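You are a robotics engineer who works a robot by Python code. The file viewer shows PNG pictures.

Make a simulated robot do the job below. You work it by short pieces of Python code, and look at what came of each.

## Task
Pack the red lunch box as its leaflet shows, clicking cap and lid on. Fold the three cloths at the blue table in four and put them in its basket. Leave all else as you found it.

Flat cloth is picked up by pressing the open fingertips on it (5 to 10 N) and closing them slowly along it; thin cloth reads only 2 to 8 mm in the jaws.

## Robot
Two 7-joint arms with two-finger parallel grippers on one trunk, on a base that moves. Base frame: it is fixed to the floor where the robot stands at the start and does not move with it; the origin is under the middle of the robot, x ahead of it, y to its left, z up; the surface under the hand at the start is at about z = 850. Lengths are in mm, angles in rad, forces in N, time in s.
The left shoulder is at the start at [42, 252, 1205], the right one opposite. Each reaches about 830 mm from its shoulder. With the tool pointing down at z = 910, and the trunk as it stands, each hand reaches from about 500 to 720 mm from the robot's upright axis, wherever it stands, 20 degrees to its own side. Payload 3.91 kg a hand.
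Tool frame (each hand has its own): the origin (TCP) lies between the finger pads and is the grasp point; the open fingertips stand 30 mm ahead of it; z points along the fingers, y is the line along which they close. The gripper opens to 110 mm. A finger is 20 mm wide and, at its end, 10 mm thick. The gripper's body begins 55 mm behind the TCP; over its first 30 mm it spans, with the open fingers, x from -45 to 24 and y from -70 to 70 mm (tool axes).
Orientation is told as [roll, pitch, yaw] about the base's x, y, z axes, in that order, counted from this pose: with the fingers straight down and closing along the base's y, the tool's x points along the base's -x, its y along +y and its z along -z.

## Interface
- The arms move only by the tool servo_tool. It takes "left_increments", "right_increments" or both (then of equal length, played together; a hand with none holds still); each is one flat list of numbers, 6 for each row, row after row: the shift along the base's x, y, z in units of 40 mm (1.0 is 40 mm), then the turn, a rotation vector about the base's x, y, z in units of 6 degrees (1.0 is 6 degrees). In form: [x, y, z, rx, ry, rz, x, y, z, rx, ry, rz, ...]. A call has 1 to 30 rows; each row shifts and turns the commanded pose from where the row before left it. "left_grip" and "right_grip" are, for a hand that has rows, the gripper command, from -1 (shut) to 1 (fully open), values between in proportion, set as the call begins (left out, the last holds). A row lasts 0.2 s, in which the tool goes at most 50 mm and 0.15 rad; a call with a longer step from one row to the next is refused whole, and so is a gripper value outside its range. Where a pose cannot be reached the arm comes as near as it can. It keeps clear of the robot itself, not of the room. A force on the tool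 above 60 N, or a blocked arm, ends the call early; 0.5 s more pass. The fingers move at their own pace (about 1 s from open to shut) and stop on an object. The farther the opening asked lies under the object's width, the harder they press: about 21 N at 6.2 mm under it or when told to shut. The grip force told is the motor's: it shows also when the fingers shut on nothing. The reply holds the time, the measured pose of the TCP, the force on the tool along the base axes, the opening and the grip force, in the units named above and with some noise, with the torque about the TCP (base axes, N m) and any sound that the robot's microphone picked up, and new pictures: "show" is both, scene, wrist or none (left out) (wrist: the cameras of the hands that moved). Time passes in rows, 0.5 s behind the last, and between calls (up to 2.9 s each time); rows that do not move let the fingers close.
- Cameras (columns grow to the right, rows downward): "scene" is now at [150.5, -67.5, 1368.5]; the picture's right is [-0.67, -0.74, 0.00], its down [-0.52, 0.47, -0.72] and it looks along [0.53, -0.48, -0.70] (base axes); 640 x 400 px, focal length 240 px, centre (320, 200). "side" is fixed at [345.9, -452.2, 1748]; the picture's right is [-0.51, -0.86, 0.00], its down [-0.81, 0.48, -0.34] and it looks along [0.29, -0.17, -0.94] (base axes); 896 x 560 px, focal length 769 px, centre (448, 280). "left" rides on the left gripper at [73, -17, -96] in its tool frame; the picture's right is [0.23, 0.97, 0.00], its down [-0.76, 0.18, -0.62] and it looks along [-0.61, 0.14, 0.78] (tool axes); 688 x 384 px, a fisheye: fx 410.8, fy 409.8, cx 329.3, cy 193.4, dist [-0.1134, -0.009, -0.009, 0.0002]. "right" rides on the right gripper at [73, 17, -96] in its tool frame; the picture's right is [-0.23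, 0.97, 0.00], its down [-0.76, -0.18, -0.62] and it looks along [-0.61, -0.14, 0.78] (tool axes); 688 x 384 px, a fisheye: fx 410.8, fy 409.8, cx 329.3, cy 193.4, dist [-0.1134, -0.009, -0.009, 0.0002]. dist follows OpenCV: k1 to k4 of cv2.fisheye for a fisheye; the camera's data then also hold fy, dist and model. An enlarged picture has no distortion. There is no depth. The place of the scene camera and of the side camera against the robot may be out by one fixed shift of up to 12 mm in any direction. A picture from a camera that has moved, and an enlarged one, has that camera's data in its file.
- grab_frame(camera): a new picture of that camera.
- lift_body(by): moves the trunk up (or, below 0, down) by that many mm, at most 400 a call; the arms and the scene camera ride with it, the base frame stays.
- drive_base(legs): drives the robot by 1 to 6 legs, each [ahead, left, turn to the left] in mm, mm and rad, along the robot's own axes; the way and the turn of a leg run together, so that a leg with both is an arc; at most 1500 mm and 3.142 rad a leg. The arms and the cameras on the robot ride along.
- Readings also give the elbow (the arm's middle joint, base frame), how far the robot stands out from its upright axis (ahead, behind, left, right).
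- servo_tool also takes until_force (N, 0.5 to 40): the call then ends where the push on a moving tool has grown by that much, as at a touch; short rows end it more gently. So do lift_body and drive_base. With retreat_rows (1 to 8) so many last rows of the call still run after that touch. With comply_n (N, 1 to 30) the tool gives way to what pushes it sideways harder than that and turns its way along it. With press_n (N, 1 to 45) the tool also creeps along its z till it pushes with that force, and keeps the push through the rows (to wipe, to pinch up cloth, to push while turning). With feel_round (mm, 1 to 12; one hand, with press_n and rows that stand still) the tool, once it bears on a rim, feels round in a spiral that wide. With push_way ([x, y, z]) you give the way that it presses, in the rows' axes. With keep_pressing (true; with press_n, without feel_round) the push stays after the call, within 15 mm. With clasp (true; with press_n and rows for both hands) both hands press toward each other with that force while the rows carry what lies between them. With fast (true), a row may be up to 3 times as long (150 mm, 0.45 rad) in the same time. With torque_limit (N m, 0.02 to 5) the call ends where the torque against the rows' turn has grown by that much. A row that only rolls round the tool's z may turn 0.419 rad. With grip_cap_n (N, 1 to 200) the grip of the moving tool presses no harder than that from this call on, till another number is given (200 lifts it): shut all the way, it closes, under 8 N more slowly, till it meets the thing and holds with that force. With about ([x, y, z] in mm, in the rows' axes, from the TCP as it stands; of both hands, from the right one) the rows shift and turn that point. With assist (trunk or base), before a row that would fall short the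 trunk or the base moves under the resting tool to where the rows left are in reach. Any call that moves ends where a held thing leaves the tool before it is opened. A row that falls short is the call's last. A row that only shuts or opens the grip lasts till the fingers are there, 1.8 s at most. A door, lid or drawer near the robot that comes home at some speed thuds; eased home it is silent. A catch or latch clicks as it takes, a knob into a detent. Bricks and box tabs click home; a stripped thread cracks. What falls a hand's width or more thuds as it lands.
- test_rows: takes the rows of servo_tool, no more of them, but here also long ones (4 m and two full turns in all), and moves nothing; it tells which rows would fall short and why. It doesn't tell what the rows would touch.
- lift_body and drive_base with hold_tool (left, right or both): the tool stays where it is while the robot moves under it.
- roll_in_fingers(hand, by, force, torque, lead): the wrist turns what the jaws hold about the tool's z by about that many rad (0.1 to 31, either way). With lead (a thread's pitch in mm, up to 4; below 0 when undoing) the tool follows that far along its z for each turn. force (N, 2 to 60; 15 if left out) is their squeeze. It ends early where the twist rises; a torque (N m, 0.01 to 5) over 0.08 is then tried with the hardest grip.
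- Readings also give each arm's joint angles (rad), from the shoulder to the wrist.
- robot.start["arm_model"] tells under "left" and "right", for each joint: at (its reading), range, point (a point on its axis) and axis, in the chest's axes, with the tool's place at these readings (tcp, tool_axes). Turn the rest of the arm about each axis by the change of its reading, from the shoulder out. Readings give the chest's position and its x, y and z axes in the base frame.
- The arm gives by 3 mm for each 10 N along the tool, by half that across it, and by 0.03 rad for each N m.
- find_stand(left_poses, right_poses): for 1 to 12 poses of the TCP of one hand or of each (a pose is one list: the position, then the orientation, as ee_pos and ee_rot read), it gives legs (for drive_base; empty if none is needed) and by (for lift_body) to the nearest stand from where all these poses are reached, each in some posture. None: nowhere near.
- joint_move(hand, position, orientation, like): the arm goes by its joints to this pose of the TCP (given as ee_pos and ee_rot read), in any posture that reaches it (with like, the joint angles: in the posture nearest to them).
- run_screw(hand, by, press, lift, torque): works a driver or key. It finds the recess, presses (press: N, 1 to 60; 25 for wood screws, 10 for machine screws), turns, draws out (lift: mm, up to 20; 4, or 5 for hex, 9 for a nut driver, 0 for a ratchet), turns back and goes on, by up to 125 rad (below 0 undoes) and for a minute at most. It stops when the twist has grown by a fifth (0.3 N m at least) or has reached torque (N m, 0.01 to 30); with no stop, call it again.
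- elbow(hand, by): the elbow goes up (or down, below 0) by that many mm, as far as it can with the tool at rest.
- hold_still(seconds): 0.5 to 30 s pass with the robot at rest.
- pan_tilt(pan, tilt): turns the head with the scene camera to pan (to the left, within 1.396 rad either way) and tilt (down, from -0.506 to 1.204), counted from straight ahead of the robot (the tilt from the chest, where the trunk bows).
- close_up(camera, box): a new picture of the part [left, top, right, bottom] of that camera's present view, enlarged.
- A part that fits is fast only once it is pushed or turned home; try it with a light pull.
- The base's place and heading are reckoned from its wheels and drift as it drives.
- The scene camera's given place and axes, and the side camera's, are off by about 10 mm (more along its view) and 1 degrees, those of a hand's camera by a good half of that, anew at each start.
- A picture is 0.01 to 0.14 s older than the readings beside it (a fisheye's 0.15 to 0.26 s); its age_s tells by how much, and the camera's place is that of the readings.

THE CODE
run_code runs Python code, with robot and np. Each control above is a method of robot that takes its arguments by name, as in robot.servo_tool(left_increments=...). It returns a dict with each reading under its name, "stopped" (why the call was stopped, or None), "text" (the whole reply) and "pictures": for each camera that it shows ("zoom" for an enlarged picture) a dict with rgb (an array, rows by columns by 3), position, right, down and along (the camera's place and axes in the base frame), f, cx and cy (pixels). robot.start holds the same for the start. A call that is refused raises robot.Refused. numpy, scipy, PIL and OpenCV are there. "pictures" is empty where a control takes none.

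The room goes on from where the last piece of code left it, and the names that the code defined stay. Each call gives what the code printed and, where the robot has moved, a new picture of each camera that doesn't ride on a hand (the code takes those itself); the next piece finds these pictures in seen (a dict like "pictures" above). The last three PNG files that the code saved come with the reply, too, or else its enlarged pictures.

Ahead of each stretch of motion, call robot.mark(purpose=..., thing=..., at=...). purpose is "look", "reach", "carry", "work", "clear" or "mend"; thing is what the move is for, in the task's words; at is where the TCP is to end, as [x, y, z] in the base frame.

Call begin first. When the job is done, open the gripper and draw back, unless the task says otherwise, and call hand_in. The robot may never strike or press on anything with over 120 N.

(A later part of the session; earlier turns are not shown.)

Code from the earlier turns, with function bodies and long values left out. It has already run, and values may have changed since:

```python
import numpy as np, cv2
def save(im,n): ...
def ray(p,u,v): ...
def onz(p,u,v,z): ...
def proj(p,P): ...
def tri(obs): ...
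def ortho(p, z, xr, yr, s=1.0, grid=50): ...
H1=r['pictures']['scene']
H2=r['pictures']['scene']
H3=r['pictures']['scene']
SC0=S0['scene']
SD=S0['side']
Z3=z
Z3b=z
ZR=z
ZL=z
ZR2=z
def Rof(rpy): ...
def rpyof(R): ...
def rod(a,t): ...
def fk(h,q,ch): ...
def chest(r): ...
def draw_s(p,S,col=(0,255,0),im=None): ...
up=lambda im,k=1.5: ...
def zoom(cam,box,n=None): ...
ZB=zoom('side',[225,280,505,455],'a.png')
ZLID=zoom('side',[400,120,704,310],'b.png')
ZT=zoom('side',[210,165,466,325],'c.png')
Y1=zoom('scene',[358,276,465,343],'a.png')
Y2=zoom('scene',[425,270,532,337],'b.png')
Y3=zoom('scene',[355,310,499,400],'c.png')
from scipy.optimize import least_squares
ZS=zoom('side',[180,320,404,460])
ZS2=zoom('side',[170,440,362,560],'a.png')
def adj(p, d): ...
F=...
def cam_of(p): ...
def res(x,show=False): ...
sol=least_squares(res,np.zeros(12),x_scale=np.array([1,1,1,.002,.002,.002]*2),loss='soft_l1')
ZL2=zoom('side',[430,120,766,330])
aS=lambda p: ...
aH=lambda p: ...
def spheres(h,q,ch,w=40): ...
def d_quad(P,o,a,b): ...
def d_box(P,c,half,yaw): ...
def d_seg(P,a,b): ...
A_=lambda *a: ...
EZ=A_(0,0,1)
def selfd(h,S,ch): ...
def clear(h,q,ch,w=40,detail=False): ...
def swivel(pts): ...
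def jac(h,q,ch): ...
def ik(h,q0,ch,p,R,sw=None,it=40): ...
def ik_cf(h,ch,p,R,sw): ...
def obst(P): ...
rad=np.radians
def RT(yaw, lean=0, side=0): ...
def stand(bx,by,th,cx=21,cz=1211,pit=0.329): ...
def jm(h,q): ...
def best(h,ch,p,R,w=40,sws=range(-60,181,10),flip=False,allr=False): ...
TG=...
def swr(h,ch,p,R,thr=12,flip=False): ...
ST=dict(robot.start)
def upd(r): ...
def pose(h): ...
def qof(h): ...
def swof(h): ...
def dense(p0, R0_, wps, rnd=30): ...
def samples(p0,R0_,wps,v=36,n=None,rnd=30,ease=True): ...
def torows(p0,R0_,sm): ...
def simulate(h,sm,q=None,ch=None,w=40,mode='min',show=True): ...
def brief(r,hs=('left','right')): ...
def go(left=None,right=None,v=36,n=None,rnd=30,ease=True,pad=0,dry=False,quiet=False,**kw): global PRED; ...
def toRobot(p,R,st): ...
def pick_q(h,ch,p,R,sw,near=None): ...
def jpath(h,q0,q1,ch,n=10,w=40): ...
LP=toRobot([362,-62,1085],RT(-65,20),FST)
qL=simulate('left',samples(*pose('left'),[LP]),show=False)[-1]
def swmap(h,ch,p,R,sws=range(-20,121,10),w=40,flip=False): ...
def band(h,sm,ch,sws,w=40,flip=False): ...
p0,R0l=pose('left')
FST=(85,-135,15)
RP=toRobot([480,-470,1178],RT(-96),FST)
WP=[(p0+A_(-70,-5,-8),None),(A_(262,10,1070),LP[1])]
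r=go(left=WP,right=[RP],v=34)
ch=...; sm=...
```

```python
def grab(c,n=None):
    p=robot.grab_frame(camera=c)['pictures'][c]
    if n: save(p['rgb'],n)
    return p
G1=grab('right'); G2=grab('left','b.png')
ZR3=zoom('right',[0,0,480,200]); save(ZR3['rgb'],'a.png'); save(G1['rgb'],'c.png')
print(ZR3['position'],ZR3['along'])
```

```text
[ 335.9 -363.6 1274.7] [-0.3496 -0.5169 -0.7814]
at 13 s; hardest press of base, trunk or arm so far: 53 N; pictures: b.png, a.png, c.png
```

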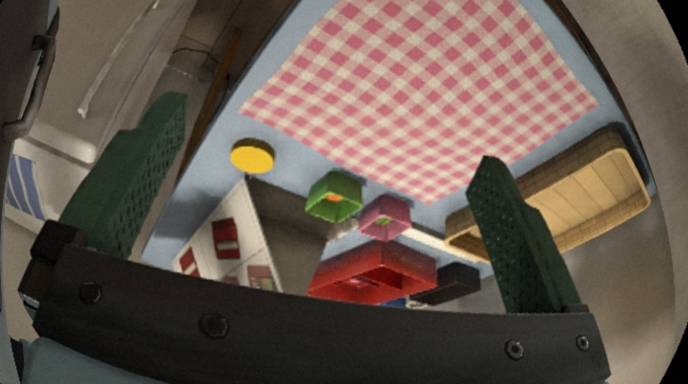

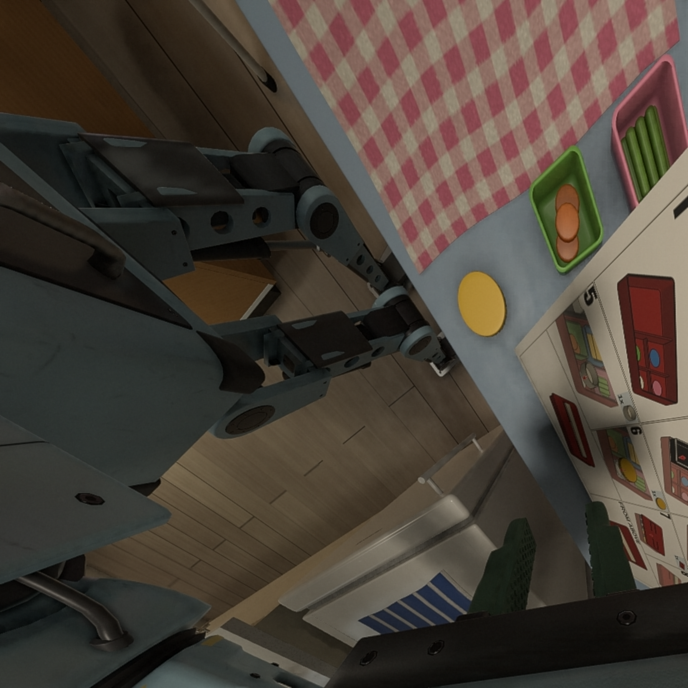

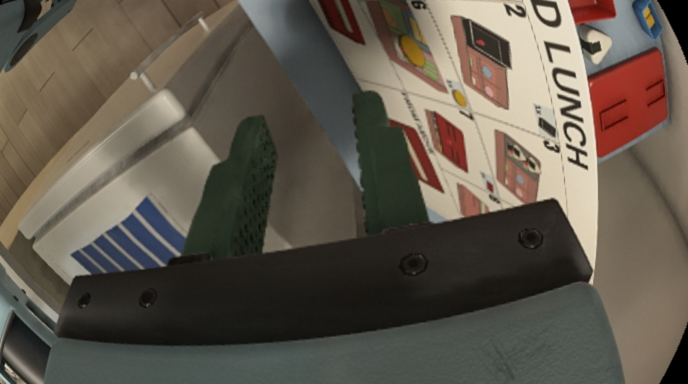

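```python
f=lambda u,v:(ZR2,687-u,687-v)
print('handle top',tri([(G1,133,76),(G2,82,113),(ZR3,421,481)]))
print('handle bottom',tri([(G1,203,14),(ZR3,484,434),f(364,567)]))
print('door top corner',tri([(G1,168,92),(G2,93,150),(ZR3,452,497),f(420,630)]))
print('door far corner',tri([(G1,24,228),(ZR3,279,601)]))
for nm,uv,ys in(('Rhip',(250,420),(-150,-170,-190)),('Rknee',(420,343),(-140,-160)),('belly',(262,370),(0,-60,-100)),('torso side',(160,482),(-120,-150,-180))):
    d=ray(ZR3,*uv);print(nm,[(ZR3['position']+d*(y-ZR3['position'][1])/d[1]).round() for y in ys])
# model overlay of pelvis/torso
im=ZR3['rgb'].copy()
for z in(700,750,800,850,900,950,1000):
    P=np.array([[x,y,z] for x,y in[(-200,-180),(0,-180),(0,0)]],float); Q=np.vstack([np.linspace(P[0],P[1],10),np.linspace(P[1],P[2],10)])
    uv=proj(ZR3,Q).astype(np.int32); cv2.polylines(im,[uv],False,(255,255,0),1); cv2.putText(im,str(z),tuple(int(a) for a in uv[9]),0,0.35,(0,255,0),1)
save(im,'a.png')
```

```text
handle top (array([  40.9, -356.4,  830.9]), array([0.9, 1.5, 1.1]))
handle bottom (array([ -16.6, -367.9,  323.9]), array([15.6, 16.5, 15.2]))
door top corner (array([  71.7, -410.7,  849. ]), array([ 6. ,  1.5,  6.9, 13. ]))
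door far corner (array([ 335.9, -363.6, 1274.7]), array([0., 0.]))
Rhip [array([-107., -150.,  812.]), array([ -65., -170.,  855.]), array([ -24., -190.,  899.])]
Rknee [array([  59., -140.,  434.]), array([  83., -160.,  509.])]
belly [array([-231.,   -0.,  540.]), array([-138.,  -60.,  661.]), array([ -75., -100.,  742.])]
torso side [array([-296., -120.,  848.]), array([-218., -150.,  900.]), array([-140., -180.,  953.])]
at 13 s; hardest press of base, trunk or arm so far: 53 N; pictures: a.png
```

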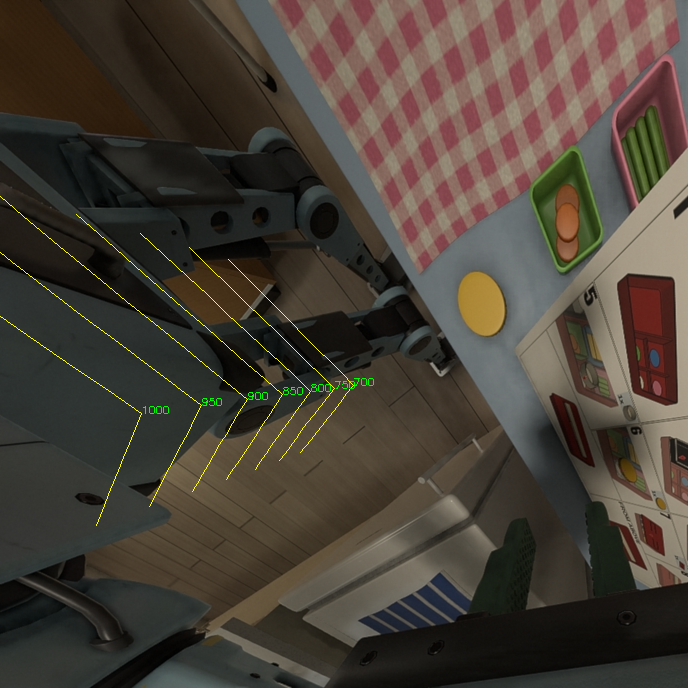

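```python
FST=(88,-125,15)
for t in np.linspace(0,1,5):
    ch=stand(*(np.array(FST)*t)); print(t,clear('left',qof('left'),ch,110,True),clear('right',qof('right'),ch,40,True))
robot.mark(purpose='reach',thing='black tray of the lunch box',at=[677,-450,912])
r=upd(robot.drive_base(legs=[[70,-134,rad(15)]],until_force=15)); brief(r); print(ST['robot x, y, heading'],ST['chest position'],ST['chest axes'],ST['stands out'])
```

```text
0.0 {'cab': 72, 'self': 34} {}
0.25 {'cab': 73, 'self': 34} {}
0.5 {'cab': 64, 'self': 34} {'leaf': 65}
0.75 {'cab': 54, 'self': 34} {'leaf': 66}
1.0 {'cab': 45, 'self': 34} {'leaf': 69}
t 15.6 stopped: stopped in leg 1: the robot was blocked (the scanner: something stands in the base's way); the commanded pose is now the measured one
  left [273.1, -2.3, 1070.0] [  0.  -20.1 -72.7] w 109.9 gf 0.0 F [0.4, -0.3, -0.2] T [0.02, 0.05, -0.02] sw 101 [ 1.79  0.39 -1.3   2.45 -1.7   1.53 -2.41] {'cab': 72, 'self': 33}
  right [325.3, -434.7, 1179.4] [ 2.000e-01 -1.000e-01 -1.086e+02] w 32.7 gf 0.1 F [0.0, 0.0, 0.1] T [0.01, 0.02, 0.0] sw 106 [ 0.18  1.61  0.7   2.19 -1.19  1.99 -0.49] {}
  * hardest press of base, trunk or arm so far : 53 N
  * stops so far : 2
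  * stopped in leg 1 : the robot was blocked (the scanner: something stands in the base's way); the commanded pose is now the measured one
[11.6, -26.3, 0.041] [35.6, -22.6, 1210.5] [[0.945, 0.0383, -0.3248], [-0.0405, 0.9992, 0.0], [0.3245, 0.0131, 0.9458]] [420.0, 280.0, 430.0, 650.0]
at 16 s; hardest press of base, trunk or arm so far: 53 N; pictures: scene, side
```

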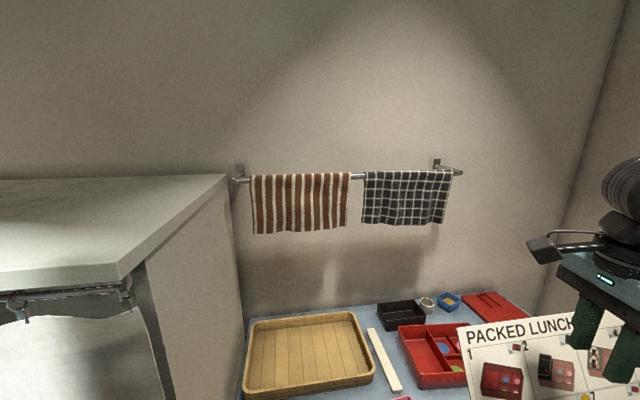

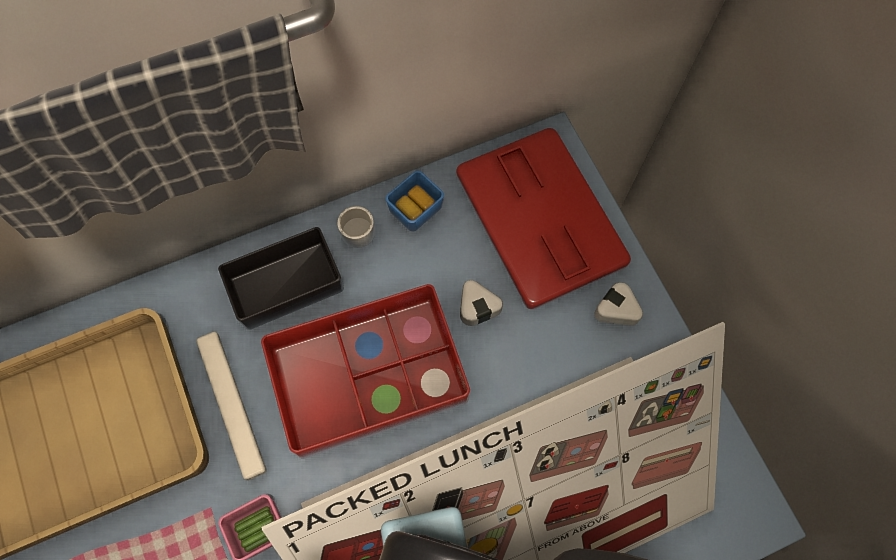

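```python
def RG(ax,lean=0,side=0):
    # ax: direction of tool +y in deg (world)
    return RT(ax-90,lean,side)
def bestq(h,ch,p,R,w=40,sws=range(-90,121,10),q4min=0.45):
    out=[]
    for sw in sws:
        for q in ik_cf(h,ch,np.array(p,float),R,rad(sw if h=='right' else -sw)):
            if jm(h,q)<0.08 or q[3]<q4min: continue
            out.append((clear(h,q,ch,w),sw,q)); break
    return out
def summ(o,thr=12):
    if not o: return '%14s'%'-'
    b=max(o,key=lambda t:t[0]); g=[x[1] for x in o if x[0]>=min(thr,b[0]-3)]
    return '%3d[%4d,%4d]'%(b[0],g[0],g[-1])
T2={'trayP':([677,-450,912],RT(-96)),'trayQ':([571,-465,915],RT(-11)),'oni1':([576,-642,885],RT(-95)),'oniQ':([545,-422,890],RT(-101)),
'blueP15':([718,-616,900],RT(11,15)),'blueP30':([718,-616,900],RT(11,30)),'blueQ30':([568,-500,903],RT(79,30)),'potP20':([731,-563,895],RT(-30,20)),'potQ':([517,-546,898],RT(-101,20)),
'lid0':([595,-769,897],RT(-5)),'lid15':([595,-769,897],RT(-5,15)),'lid30':([595,-769,897],RT(-5,30)),'oni2 0':([482,-788,885],RT(-66)),'oni2 a30':([482,-788,885],RT(-66,30)),'oni2 b30':([482,-788,885],RT(-126,30)),'oni2 c':([482,-788,885],RT(-66,25,15))}
for tr in[(21,1211,.329),(5,1263,.12)]:
    print(tr); hs=(0,15,30,45,60); print(' '*9,*['%14s'%x for x in hs],'| left',*['%14s'%x for x in(-90,-110,-130)])
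    for k,v in T2.items():
        print('%9s'%k,*[summ(bestq('right',stand(5,-95,th,*tr),*v)) for th in hs],'|     ',*[summ(bestq('left',stand(5,-95,th,*tr),*v)) for th in(-90,-110,-130)])
```

```text
(21, 1211, 0.329)
                       0             15             30             45             60 | left            -90           -110           -130
    trayP              -  45[ -90,  80]  45[ -90,  80]  45[ -90,  80]  45[ -90,  80] |       45[ -80, 120]  45[ -80, 120]  45[ -80, 120]
    trayQ  28[ -60,  60]  53[ -90,  60]  69[ -90,  70]  69[ -90,  60]  69[ -90,  50] |       67[ -60, 120]  67[ -60, 120]  67[ -70, 120]
     oni1  18[ -50, -40]  56[ -70,  40]  76[ -80,  50]  84[ -80,  50]  56[ -70,  50] |       65[ -40,  80]  83[ -50,  90]  78[ -50,  80]
     oniQ  -2[  50,  50]  24[ -60,  40]  49[ -90,  40]  49[ -90,  40]  49[ -90,  40] |       49[ -30, 120]  49[ -40, 120]  49[ -40, 120]
  blueP15              -              -  18[ -70,  70]  18[ -80,  70]  18[  30,  50] |                   -  18[ -60,  80]  18[ -70,  70]
  blueP30              -  39[ -50,  50]  39[ -70,  60]  39[ -80,  60]  39[  30,  60] |       16[  40,  40]  39[ -60,  80]  39[ -60,  70]
  blueQ30  16[ -50, -40]  42[ -70,  30]  56[ -80,  40]  67[ -90,  30]  71[ -90,  30] |       68[  20,  90]  70[ -30,  90]  58[ -40,  90]
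   potP20              -  13[ -60,  70]  13[ -90,  70]  13[ -90,  70]  13[ -90,  70] |       13[ -70, 120]  13[ -70, 120]  13[ -70, 100]
     potQ   2[ -40, -40]  23[ -60,  20]  41[ -90,  30]  41[ -90,  30]  41[ -90,  30] |       42[  10, 120]  42[ -30, 120]  42[ -30, 120]
     lid0              -              -              -              -              - |                   -              -              -
    lid15              -  20[ -60, -40]  41[ -60,  20]  13[ -50, -50]              - |                   -              -  42[ -20,  60]
    lid30 -29[ -60, -40]   4[ -60, -30]  22[ -60, -30]  24[ -60, -40]              - |                   -  12[  50,  50]  22[  20,  60]
   oni2 0 -32[ -50, -40]  -3[ -60, -30]   9[ -60, -40]   8[ -60, -60]              - |                   -  -4[  40,  60]  10[  40,  60]
 oni2 a30 -22[  40,  80] -19[ -80, -70]  -6[ -80, -80]   0[ -80, -80]  -2[ -80, -80] |      -16[  70,  70]  -8[  40,  80]  -8[  50,  80]
 oni2 b30 -20[ -60, -50]  25[ -60, -10]  35[ -60,  10]  35[ -70,  10]  17[ -50, -50] |                   -  36[ -10,  60]  36[ -10,  70]
   oni2 c -16[ -50, -40]   7[ -70, -40]  23[ -70, -30]  28[ -70, -20]  26[ -70, -60] |        3[  40,  40]  19[  40,  70]  19[  30,  70]
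(5, 1263, 0.12)
                       0             15             30             45             60 | left            -90           -110           -130
    trayP              -  45[ -90,  90]  45[ -90,  90]  45[ -90,  90]  45[ -90,  90] |       45[ -80, 120]  45[ -90, 120]  45[ -90, 120]
    trayQ  36[ -70,  60]  57[ -80,  70]  69[ -90,  70]  69[ -90,  70]  69[ -90,  60] |       67[ -60, 120]  67[ -70, 120]  67[ -70, 120]
     oni1              -  50[ -80,  50]  74[ -80,  50]  85[ -90,  50]  32[  40,  50] |                   -  81[ -50, 100]  82[ -50,  90]
     oniQ   0[ -50,  50]  34[ -60,  30]  49[ -90,  50]  49[ -90,  50]  49[ -90,  40] |       49[ -40, 120]  49[ -40, 120]  49[ -50, 120]
  blueP15              -              -  18[ -70,  70]  18[ -90,  80]  18[ -60,  70] |                   -  18[ -70, 100]  18[  60,  90]
  blueP30              -              -  39[ -70,  70]  39[ -90,  70]  39[ -50,  70] |                   -  39[ -70,  90]  39[ -70,  80]
  blueQ30   5[ -50, -50]  39[ -80, -40]  55[ -80,  40]  65[ -90,  40]  69[ -70,  40] |       62[  50, 100]  70[ -40, 100]  62[ -40, 100]
   potP20              -              -  13[ -80,  80]  13[ -90,  80]  13[ -90,  80] |       13[ -80, 120]  13[ -80, 120]  13[ -60, 110]
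     potQ   0[ -50, -50]  27[ -50,  30]  41[ -80,  30]  41[ -90,  30]  42[ -90,  30] |       42[  10, 120]  42[ -30, 120]  42[ -30, 120]
     lid0              -              -              -              -              - |                   -              -              -
    lid15              -              -  16[ -70,  20]              -              - |                   -              -  36[  20,  70]
    lid30              -  -5[ -60, -50]  15[ -70, -50]  16[ -40, -30]              - |                   -              -  20[  40,  70]
   oni2 0              - -12[ -60, -50]   3[ -70, -60]   3[ -60, -40]              - |                   -              -   6[  40,  80]
 oni2 a30 -22[  50,  90] -22[   0,  90] -13[ -80, -20]  -8[ -60, -40]  -9[ -80, -60] |                   -  -8[  60,  90]  -8[  40,  90]
 oni2 b30              -  13[ -50, -50]  35[ -70,  10]  35[ -30, -20]  32[ -60, -30] |                   -  36[  40,  60]  36[   0,  70]
   oni2 c -29[ -50, -50]   2[ -60, -40]  19[ -70, -30]  26[ -80, -20]  24[ -80, -40] |                   -  19[  50,  80]  19[  30,  80]
at 16 s; hardest press of base, trunk or arm so far: 53 N; pictures: none, as the robot has not moved
```

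```python
T3={}
for ln in(0,15,25):
    T3['cap%d'%ln]=([285,-278,882],RT(-90,ln));T3['capQ%d'%ln]=([523,-544,916],RT(-101,ln))
    T3['grn%d'%ln]=([420,-282,900],RT(-90,ln));T3['grnQ%d'%ln]=([524,-515,903],RT(169,ln))
    T3['pnk%d'%ln]=([465,-287,900],RT(-90,ln));T3['pnkQ%d'%ln]=([588,-535,903],RT(169,ln))
hs=(-10,0,10,20,33,60,75,90); print(' '*9,*['%14s'%x for x in hs])
for k,v in T3.items(): print('%7s'%k,*[summ(bestq('right',stand(5,-95,th),*v,sws=range(-120,121,10))) for th in hs])
for p in [[800,-250,900],[850,-250,900],[300,-850,1100],[720,-620,900]]:
    print(robot.find_stand(right_poses=[p+[0,0,-0.7]])['text'].replace('\n',' | '))
```

```text
-10              0             10             20             33             60             75             90
   cap0  12[  50, 120]  12[  60, 120]              -              -              -              -              -              -
  capQ0   9[ -40, -40]  21[ -50,  30]  38[ -70,  40]  51[ -90,  40]  53[-120,  40]  53[-120,  20]  48[ -80, -80]  47[-120, -60]
   grn0   6[  50,  60]   5[  50,  50]   1[  50,  50]   6[  40,  40]              -              -              -   6[ -80, -70]
  grnQ0  -6[ -50, -50]  11[ -40, -40]  24[ -60,  30]  43[ -80,  30]  51[-120,  40]  51[-120,  30] -52[ 110, 120]  46[-120, -60]
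   pnk0  -1[  40,  40]  -8[  50,  50]  -6[  50,  50]   3[  40,  40]   6[ -60,  40]              -   6[ -80,  10]   6[ -80, -60]
  pnkQ0  11[ -40, -40]  39[ -70,  50]  60[ -80,  60]  72[-120,  60]  82[-120,  60]  82[-120,  60] -35[  90, 120]  81[-120, -50]
  cap15  32[  40, 100]  32[  50, 100]              -              -              -              -              -              -
 capQ15  -9[  50,  50]  17[ -50, -40]  32[ -60,  40]  48[ -80,  40]  55[-120,  40]  54[-120,  30]  52[ -80, -70]  51[-120, -60]
  grn15  21[  40,  40]   5[  50,  50] -11[  60,  60]  -2[  50,  50]              -              -              -              -
 grnQ15   8[ -40, -40]  32[ -60,  40]  48[ -80,  50]  61[-120,  50]  71[-120,  60]  72[-120,  50] -38[ 100, 100]  72[-120, -60]
  pnk15  10[  40,  40]  -6[  50,  50]  -7[  50,  50]  13[  40,  40]  27[  30,  40]              -              -  27[ -50, -30]
 pnkQ15              -  30[ -60,  50]  66[ -70,  70]  68[ -80,  70]  68[-110,  70]  68[-120,  70]  68[ -80,  30]  57[-120, -50]
  cap25  40[  40,  90]  40[  50,  90]  37[  60,  70]              -              -              -              -              -
 capQ25 -12[  50,  50]   6[ -50, -50]  22[ -60,  30]  40[ -70,  40]  53[-120,  40]  53[-120,  40]  53[ -90, -50]  53[-100, -70]
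  grn25  36[  40,  60]  20[  50,  50]  17[  50,  50]  17[  50,  50]  41[  30,  50]              -              -              -
 grnQ25              -  34[ -60, -40]  57[ -80,  60]  72[-110,  60]  72[-110,  60]  72[-120,  60]  65[ -70,  20]  72[-120, -50]
  pnk25  25[  40,  50]   9[  50,  50]  11[  50,  50]  15[  50,  50]  42[  30,  50]              -              -  41[ -40,   0]
 pnkQ25              -              -  30[ -40,  60]  56[ -60,  70]  56[ -90,  70]  56[-120,  70]  55[ -80,  60]              -
legs: [[0.0, -75.0, 0.0], [0.0, 0.0, 1.047]] | by: 0.0
legs: [[0.0, -75.0, 0.0], [0.0, 0.0, 1.047]] | by: 0.0
legs: [[0.0, -75.0, 0.0]] | by: 0.0
legs: None | by: None
at 16 s; hardest press of base, trunk or arm so far: 53 N; pictures: scene, side
```

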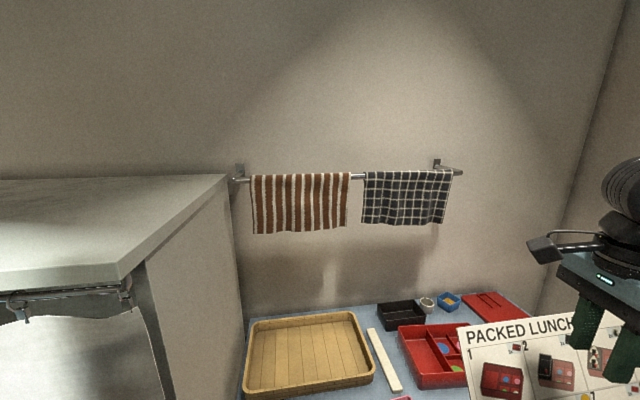

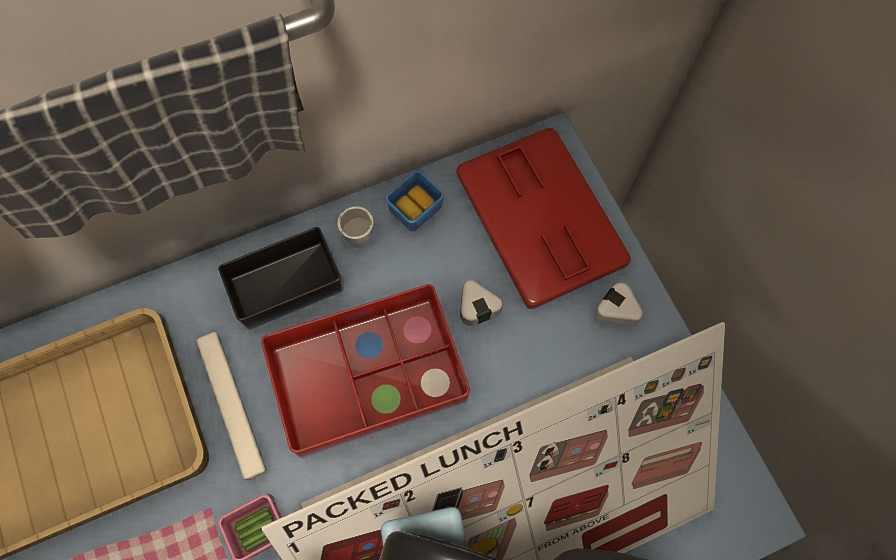

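```python
for st in[(12,-26,2.3),(15,-101,2.3),(15,-101,12),(15,-101,22),(15,-101,33)]:
    ch=stand(*st); print(st,clear('left',qof('left'),ch,110,True),clear('right',qof('right'),ch,40,True))
r=upd(robot.drive_base(legs=[[0,-75,0],[0,0,rad(33)-0.041]])); brief(r); print(ST['robot x, y, heading'],ST['chest position'],ST['chest axes'],ST['stands out'])
```

```text
(12, -26, 2.3) {'cab': 73, 'self': 33} {}
(15, -101, 2.3) {'cab': 64, 'self': 33} {}
(15, -101, 12) {'self': 33} {'leaf': 65}
(15, -101, 22) {'self': 33} {'leaf': 66}
(15, -101, 33) {'self': 33} {'leaf': 65}
t 18.3 stopped: None
  left [226.8, 56.9, 1070.0] [  0.  -20.2 -41.1] w 109.9 gf 0.0 F [0.3, 0.2, -0.1] T [-0.02, 0.04, -0.01] sw 101 [ 1.79  0.39 -1.3   2.46 -1.7   1.53 -2.41] {'self': 33}
  right [497.8, -283.8, 1179.2] [  0.1  -0.2 -77. ] w 32.7 gf 0.1 F [0.0, 0.1, 0.0] T [0.0, 0.01, -0.01] sw 106 [ 0.18  1.61  0.7   2.19 -1.19  1.99 -0.49] {'leaf': 64}
  * hardest press of base, trunk or arm so far : 53 N
  * stops so far : 2
[13.2, -100.5, 0.594] [35.2, -84.6, 1210.5] [[0.7847, 0.5279, -0.325], [-0.5582, 0.8297, 0.0], [0.2696, 0.1814, 0.9457]] [420.0, 280.0, 430.0, 650.0]
at 18 s; hardest press of base, trunk or arm so far: 53 N; pictures: scene, side
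```

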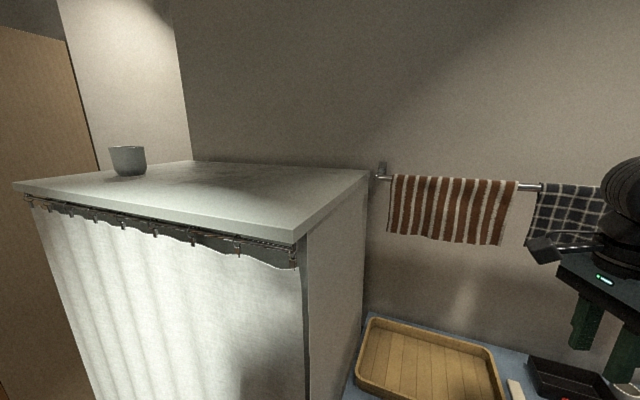

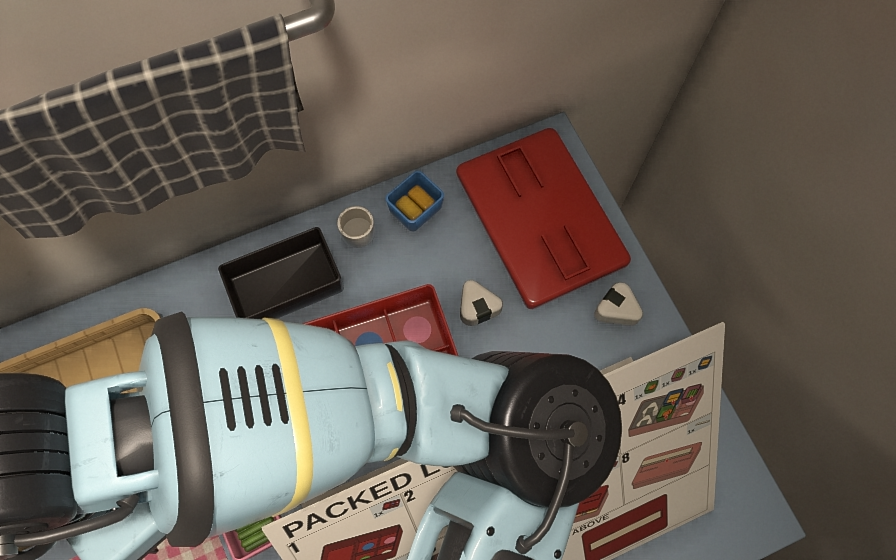

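```python
robot.mark(purpose='look',thing='red lunch box',at=[498,-284,1179])
r=upd(robot.pan_tilt(pan=-1.05,tilt=0.62)); H4=r['pictures']['scene']
G3=grab('right','a.png'); G4=grab('left','b.png')
ZR4=zoom('right',[300,0,688,230],'c.png')
```

```text
at 20 s; hardest press of base, trunk or arm so far: 53 N; pictures: scene, side, a.png, b.png, c.png
```

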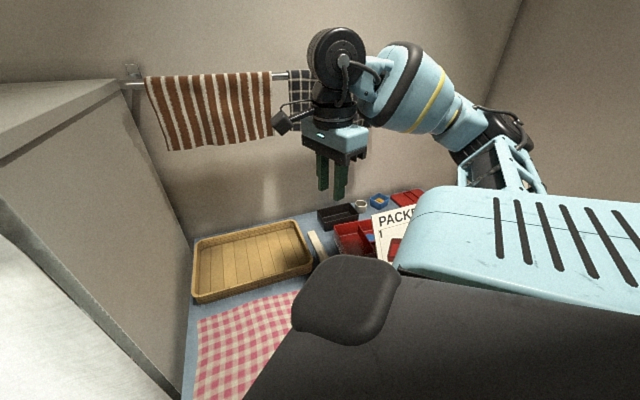

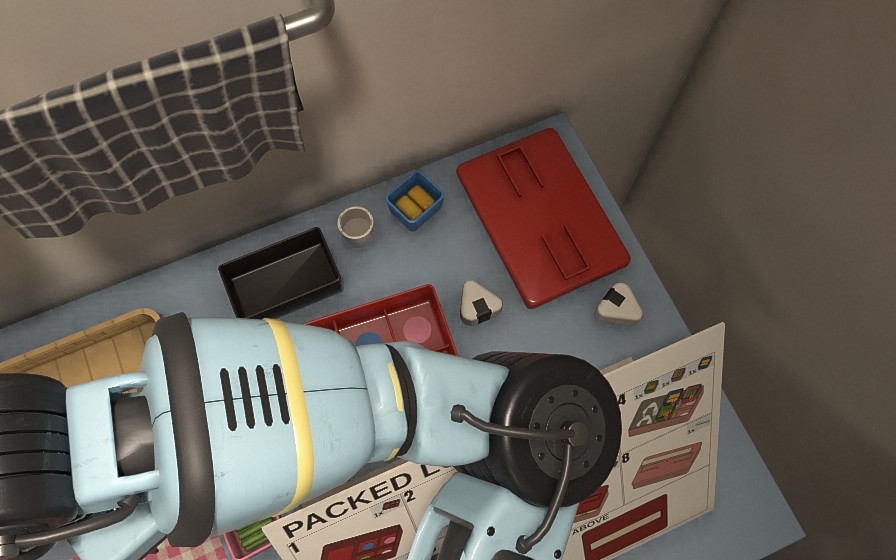

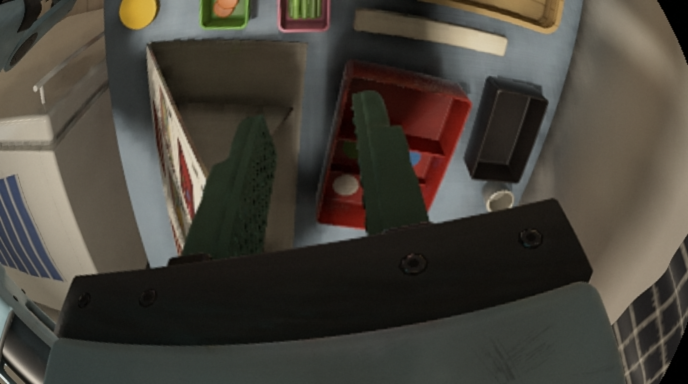

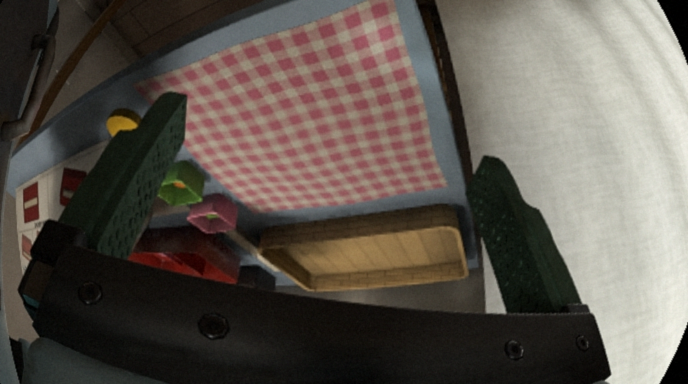

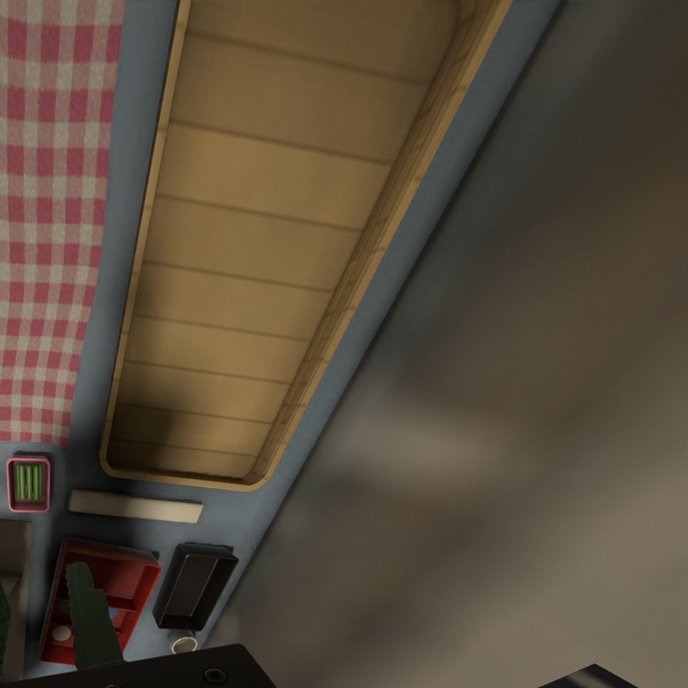

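```python
def poly(im,p,P,col=(0,255,0),closed=True,th=1):
    P=np.array(P,float); Q=np.vstack([np.linspace(P[i],P[(i+1)%len(P)],12) for i in range(len(P) if closed else len(P)-1)])
    uv=proj(p,Q); cv2.polylines(im,[np.clip(uv*16,-3e5,3e5).astype(np.int32)],False,col,th,cv2.LINE_AA,4)
def bright(im,g=0.6): return np.ascontiguousarray((255*(im/255.)**g).astype(np.uint8))
def fingers(im,p,h,col=(255,255,0),w=None):
    pp,R=pose(h); w=ST[h+'_width'] if w is None else w
    for s in(-1,1):
        poly(im,p,[pp+R@A_(x,s*y,30) for x,y in[(-10,w/2),(10,w/2),(10,w/2+10),(-10,w/2+10)]],col)
        poly(im,p,[pp+R@A_(x,s*w/2,z) for x,z in[(-10,30),(10,30),(10,-30),(-10,-30)]],col)
ZF=zoom('right',[200,60,440,260]); save(bright(ZF['rgb']),'a.png'); im=bright(ZF['rgb']); fingers(im,ZF,'right'); save(im,'b.png')
ZF['pose']=pose('right');ZF['w']=ST['right_width']
ZFL=zoom('left',[70,60,250,260]); im=bright(ZFL['rgb']); fingers(im,ZFL,'left'); save(im,'c.png')
```

```text
at 20 s; hardest press of base, trunk or arm so far: 53 N; pictures: a.png, b.png, c.png
```

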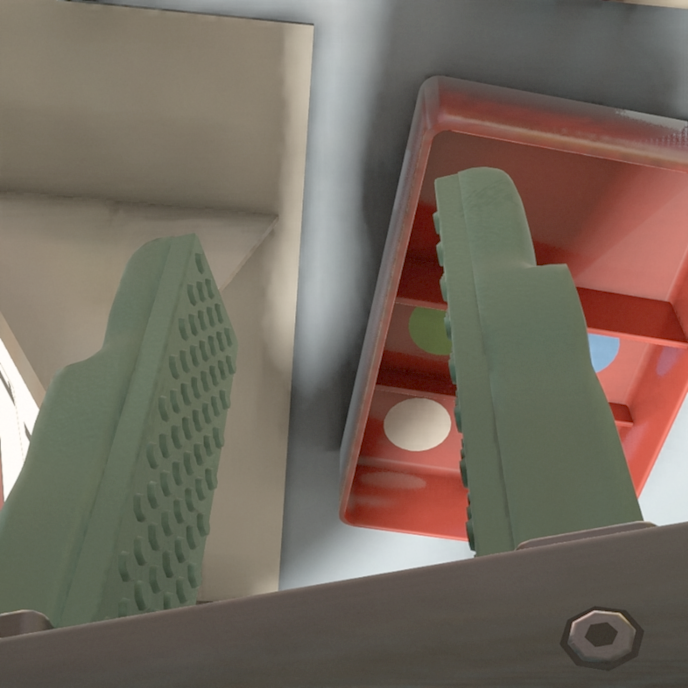

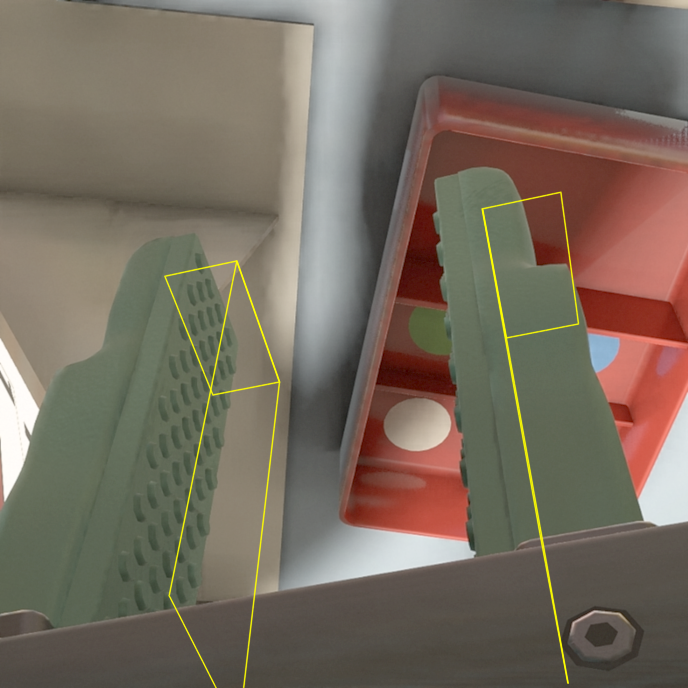

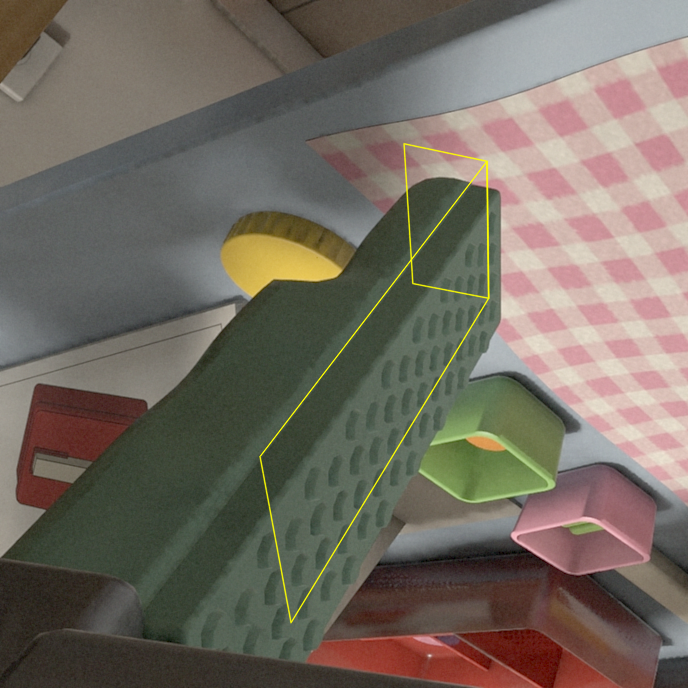

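```python
def crop(p,box,k=4,g=0.6,grid=20):
    l,t,r_,b=box; im=cv2.resize(bright(p['rgb'],g)[t:b,l:r_],None,fx=k,fy=k,interpolation=cv2.INTER_CUBIC)
    for u in range((l//grid+1)*grid,r_,grid):
        x=int((u-l+0.5)*k); cv2.line(im,(x,0),(x,8),(0,255,255),1); cv2.putText(im,str(u),(x+2,18),0,0.38,(0,255,255),1)
    for v in range((t//grid+1)*grid,b,grid):
        y=int((v-t+0.5)*k); cv2.line(im,(0,y),(8,y),(0,255,255),1); cv2.putText(im,str(v),(10,y+4),0,0.38,(0,255,255),1)
    return im
save(np.hstack([crop(ZR,(100,520,220,660)),crop(ZR,(460,440,580,580))]),'a.png')
ZG1=zoom('right',[300,50,560,250]); save(bright(ZG1['rgb'],0.7),'b.png')
ZG2=zoom('right',[110,0,350,120]); save(bright(ZG2['rgb'],0.7),'c.png')
```

```text
at 20 s; hardest press of base, trunk or arm so far: 53 N; pictures: a.png, b.png, c.png
```

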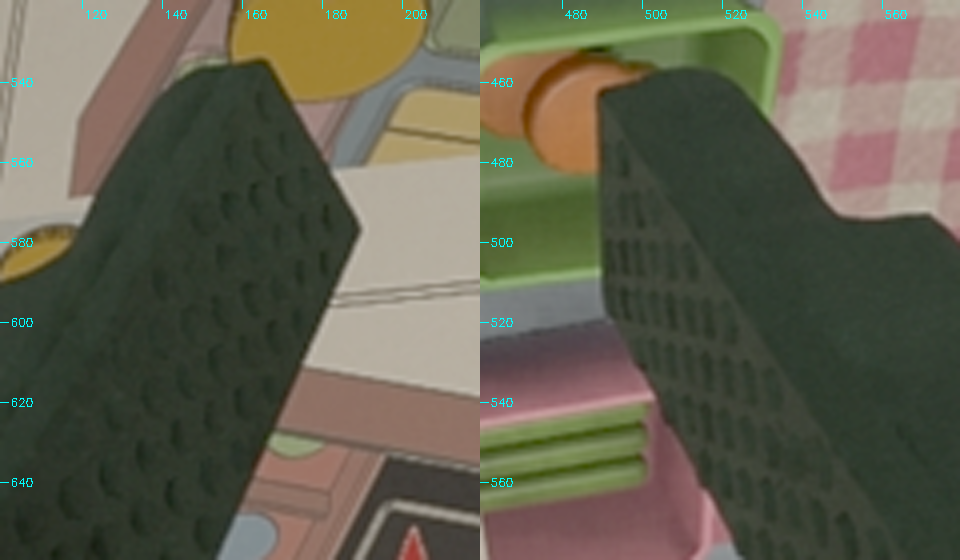

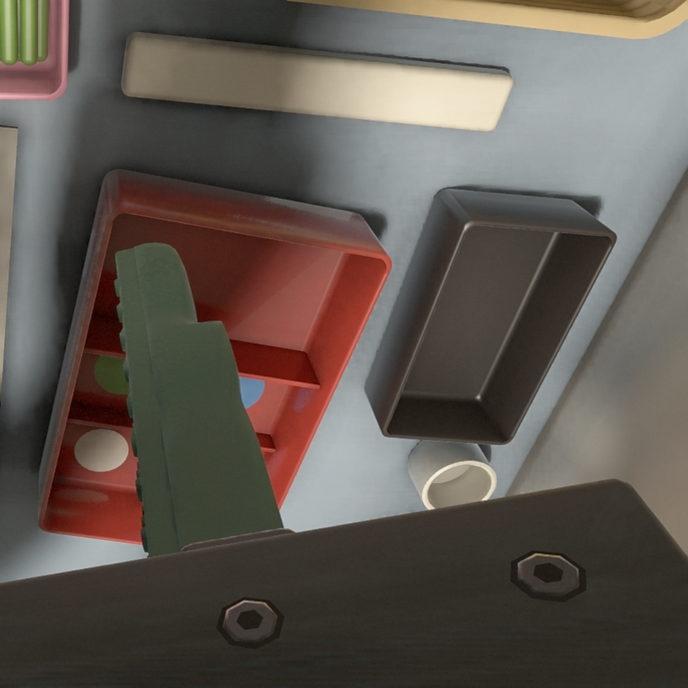

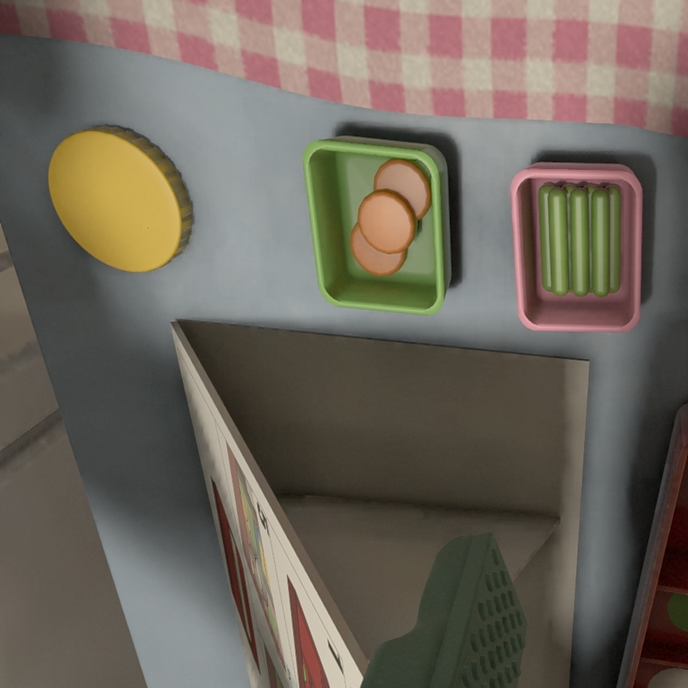

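```python
def tag(p,cam,ep,h=None): p['cam']=cam;p['ep']=ep; return p
for p in(SD,ZB,ZLID,ZT,ZS,ZS2,ZL2): tag(p,'side',0)
for p in(SC0,H1,H2,H3,Z3,Z3b,Y1,Y2,Y3): tag(p,'scene',0)
for p in(ZR,ZR2): tag(p,'right',0)
tag(ZL,'left',0)
for p in(ZF,ZG1,ZG2,G3): tag(p,'right',1)
tag(H4,'scene',1)
fl=lambda p,u,v:(p,687-u,687-v)
F['tNL'].append((ZG1,467,223));F['tFL'].append((ZG1,615,235));F['tFR'].append((ZG1,511,442));F['tNR'].append((ZG1,385,435))
F['pot'].append((ZG1,459,486));F['div1'].append((ZG1,319,386));F['div2'].append((ZG1,274,451));F['boxFL'].append((ZG1,390,260))
F.pop('div3');F.pop('tabBR');F.pop('darkBR')
F['white']=[(ZB,673,328.5),(ZF,417.5,424),(ZG1,102,451)]
F['boxNR']=[(ZB,778,364),(ZG1,41,526)]
F['plate']=[(ZS2,611,296),(ZG2,589,361),(ZF,313,25),(SC0,318.5,231)]
F['leafBL']=[(ZG2,172,322),fl(ZR,271,358),(SC0,362,278)]
F['cap']=[(ZG2,115,200),fl(ZR,196,385),(SC0,349,291.5)]
F['pinkFL']=[(ZS2,233,375),(ZG2,637,169)];F['pinkFR']=[(ZS2,452,258),(ZG2,636,326),(Y3,213,329)]
FING={'right':[(ZF,ZF['pose'],[((10,-32.7/2,30),196,234),((-10,-32.7/2,30),238,347),((10,32.7/2,30),434,179)]),
 (ZR,(A_(305.1,-387.5,1107.4),Rof([0,0,-0.004])),[((10,-54.95,30),165.5,534.5),((-10,-54.95,30),189.5,577),((10,54.95,30),489,462.5),((-10,54.95,30),490.5,517)])]}
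def fix(p,C):
    q=adj(p,C[p['cam']])
    d=C.get('ep%d'%p['ep'])
    if d is not None and p['cam']!='side':
        Rz=rod(EZ,d[2]); q['position']=Rz@q['position']+A_(d[0],d[1],0)
        for k in('right','down','along'): q[k]=Rz@q[k]
    return q
def unpack(x): return {'side':x[:6],'scene':x[6:12],'right':x[12:18],'ep0':x[18:21],'left':np.zeros(6),'zt':x[21]}
def res2(x,show=False):
    C=unpack(x); out=[]; P={}
    for k,o in F.items():
        oo=[(fix(p,C),u,v) for p,u,v in o]; dd=[ray(*t) for t in oo]
        A=np.zeros((3,3));b=np.zeros(3)
        for (p,u,v),d in zip(oo,dd): M=np.eye(3)-np.outer(d,d);A+=M;b+=M@p['position']
        X=np.linalg.solve(A,b);P[k]=X
        e=np.concatenate([np.cross(X-p['position'],d) for (p,u,v),d in zip(oo,dd)]); out+=list(e/0.8)
        if show: print(k,X.round(1),np.linalg.norm(e.reshape(-1,3),axis=1).round(1))
    for h,L in FING.items():
        for p,(pp,R),pts in L:
            q=adj(p,C[h])
            for t,u,v in pts:
                e=np.cross(pp+R@np.array(t)-q['position'],ray(q,u,v)); out+=list(e/0.3)
                if show: print('finger',t,np.linalg.norm(e).round(2))
    zt=C['zt']; out+=[(P['potbot'][2]-zt)/1.5,(P['bluedot'][2]-zt-3)/1.5,(P['white'][2]-zt-3)/1.5,(P['plate'][2]-zt-1)/1.5,(P['leafBL'][2]-zt-2)/2,(zt-850)/5]
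    for g in(['bfar','bleft','bright','bnear','pinkFL','pinkFR'],['tFL','tFR','tNR','tNL'],['rib1','rib2','rib3','rib4'],['boxFL','boxNL','boxNR']):
        zz=np.array([P[k][2] for k in g]); out+=list((zz-zz.mean())/1.0)
    out+=list(x[:3]/7)+list(x[3:6]/0.012)+list(x[6:9]/7)+list(x[9:12]/0.012)+list(x[12:15]/4)+list(x[15:18]/0.007)+[x[18]/4,x[19]/4,x[20]/0.008]
    return np.array(out)
x0=np.zeros(22);x0[:12]=sol.x;x0[21]=850
sol2=least_squares(res2,x0,x_scale=np.array([1,1,1,.002,.002,.002]*3+[1,1,.002,1]),loss='soft_l1');CAL=unpack(sol2.x)
for k,v in CAL.items():print(k,np.round(v,4))
res2(sol2.x,True);
```

```text
side [ 4.1332e+00 -4.9195e+00 -7.0574e+00  7.7000e-03 -1.7000e-03 -1.1700e-02]
scene [-1.56590e+00 -9.75980e+00 -2.63986e+01  1.10000e-02 -1.10000e-03
  7.10000e-03]
right [ 5.1846e+00  4.5622e+00 -6.7917e+00 -5.2000e-03  2.5000e-03  6.3000e-03]
ep0 [ 1.4058 -0.253   0.0075]
left [0. 0. 0. 0. 0. 0.]
zt 846.0102
bfar [ 773.7 -658.5  877.4] [1.1 1.1]
bleft [ 758.1 -605.3  880.2] [0.4 0.4]
bright [ 729.4 -673.1  876.7] [0.8 0.8]
bnear [ 713.3 -618.4  877. ] [0.1 0.1]
pot [ 749.6 -557.1  875. ] [0.3 0.1 0.4]
potbot [ 748.5 -556.6  844.5] [0.5 0.5]
tFL [ 773.1 -385.5  888.9] [0.8 0.3 1. ]
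tFR [ 761.6 -512.7  887.4] [0.4 0.9 0.9]
tNR [ 686.1 -504.4  890.3] [0.7 1.1 0.7]
tNL [ 698.9 -378.6  889.7] [0.1 1.  1. ]
div1 [ 645.2 -475.1  884.3] [0.2 0.2 0.2]
div2 [ 633.  -535.4  864.5] [0.3 0.2 0.3]
bluedot [ 606.3 -499.5  850.4] [1.3 1.3]
rib1 [ 683.3 -759.8  864.7] [0.3 0.3]
rib2 [ 680.3 -791.4  866.2] [0.1 0.1]
rib3 [ 748.3 -764.8  865.1] [0.2 0.2]
rib4 [ 743.6 -798.7  865.1] [0.5 0.5]
boxFL [ 662.7 -394.5  897.1] [0.5 0.4 0.8]
boxNL [ 529.  -368.   895.5] [0.3 0.3]
leafTL [ 443.2 -344.3 1114.5] [0.3 0.3]
white [ 527.9 -546.1  848.7] [0.2 0.3 0.4]
boxNR [ 489.1 -567.5  895.3] [0.2 0.2]
plate [ 482.1 -346.   845.6] [1.3 0.5 0.3 1.4]
leafBL [ 294.5 -322.8  858.2] [0.4 0.2 0.4]
cap [ 290.  -273.1  863.4] [0.6 0.5 1. ]
pinkFL [ 506.3 -263.   872.6] [0.3 0.3]
pinkFR [ 504.5 -320.6  878.8] [0.6 0.8 0.3]
finger (10, -16.35, 30) 0.76
finger (-10, -16.35, 30) 1.04
finger (10, 16.35, 30) 0.06
finger (10, -54.95, 30) 0.61
finger (-10, -54.95, 30) 0.66
finger (10, 54.95, 30) 0.4
finger (-10, 54.95, 30) 0.2
at 20 s; hardest press of base, trunk or arm so far: 53 N; pictures: none, as the robot has not moved
```

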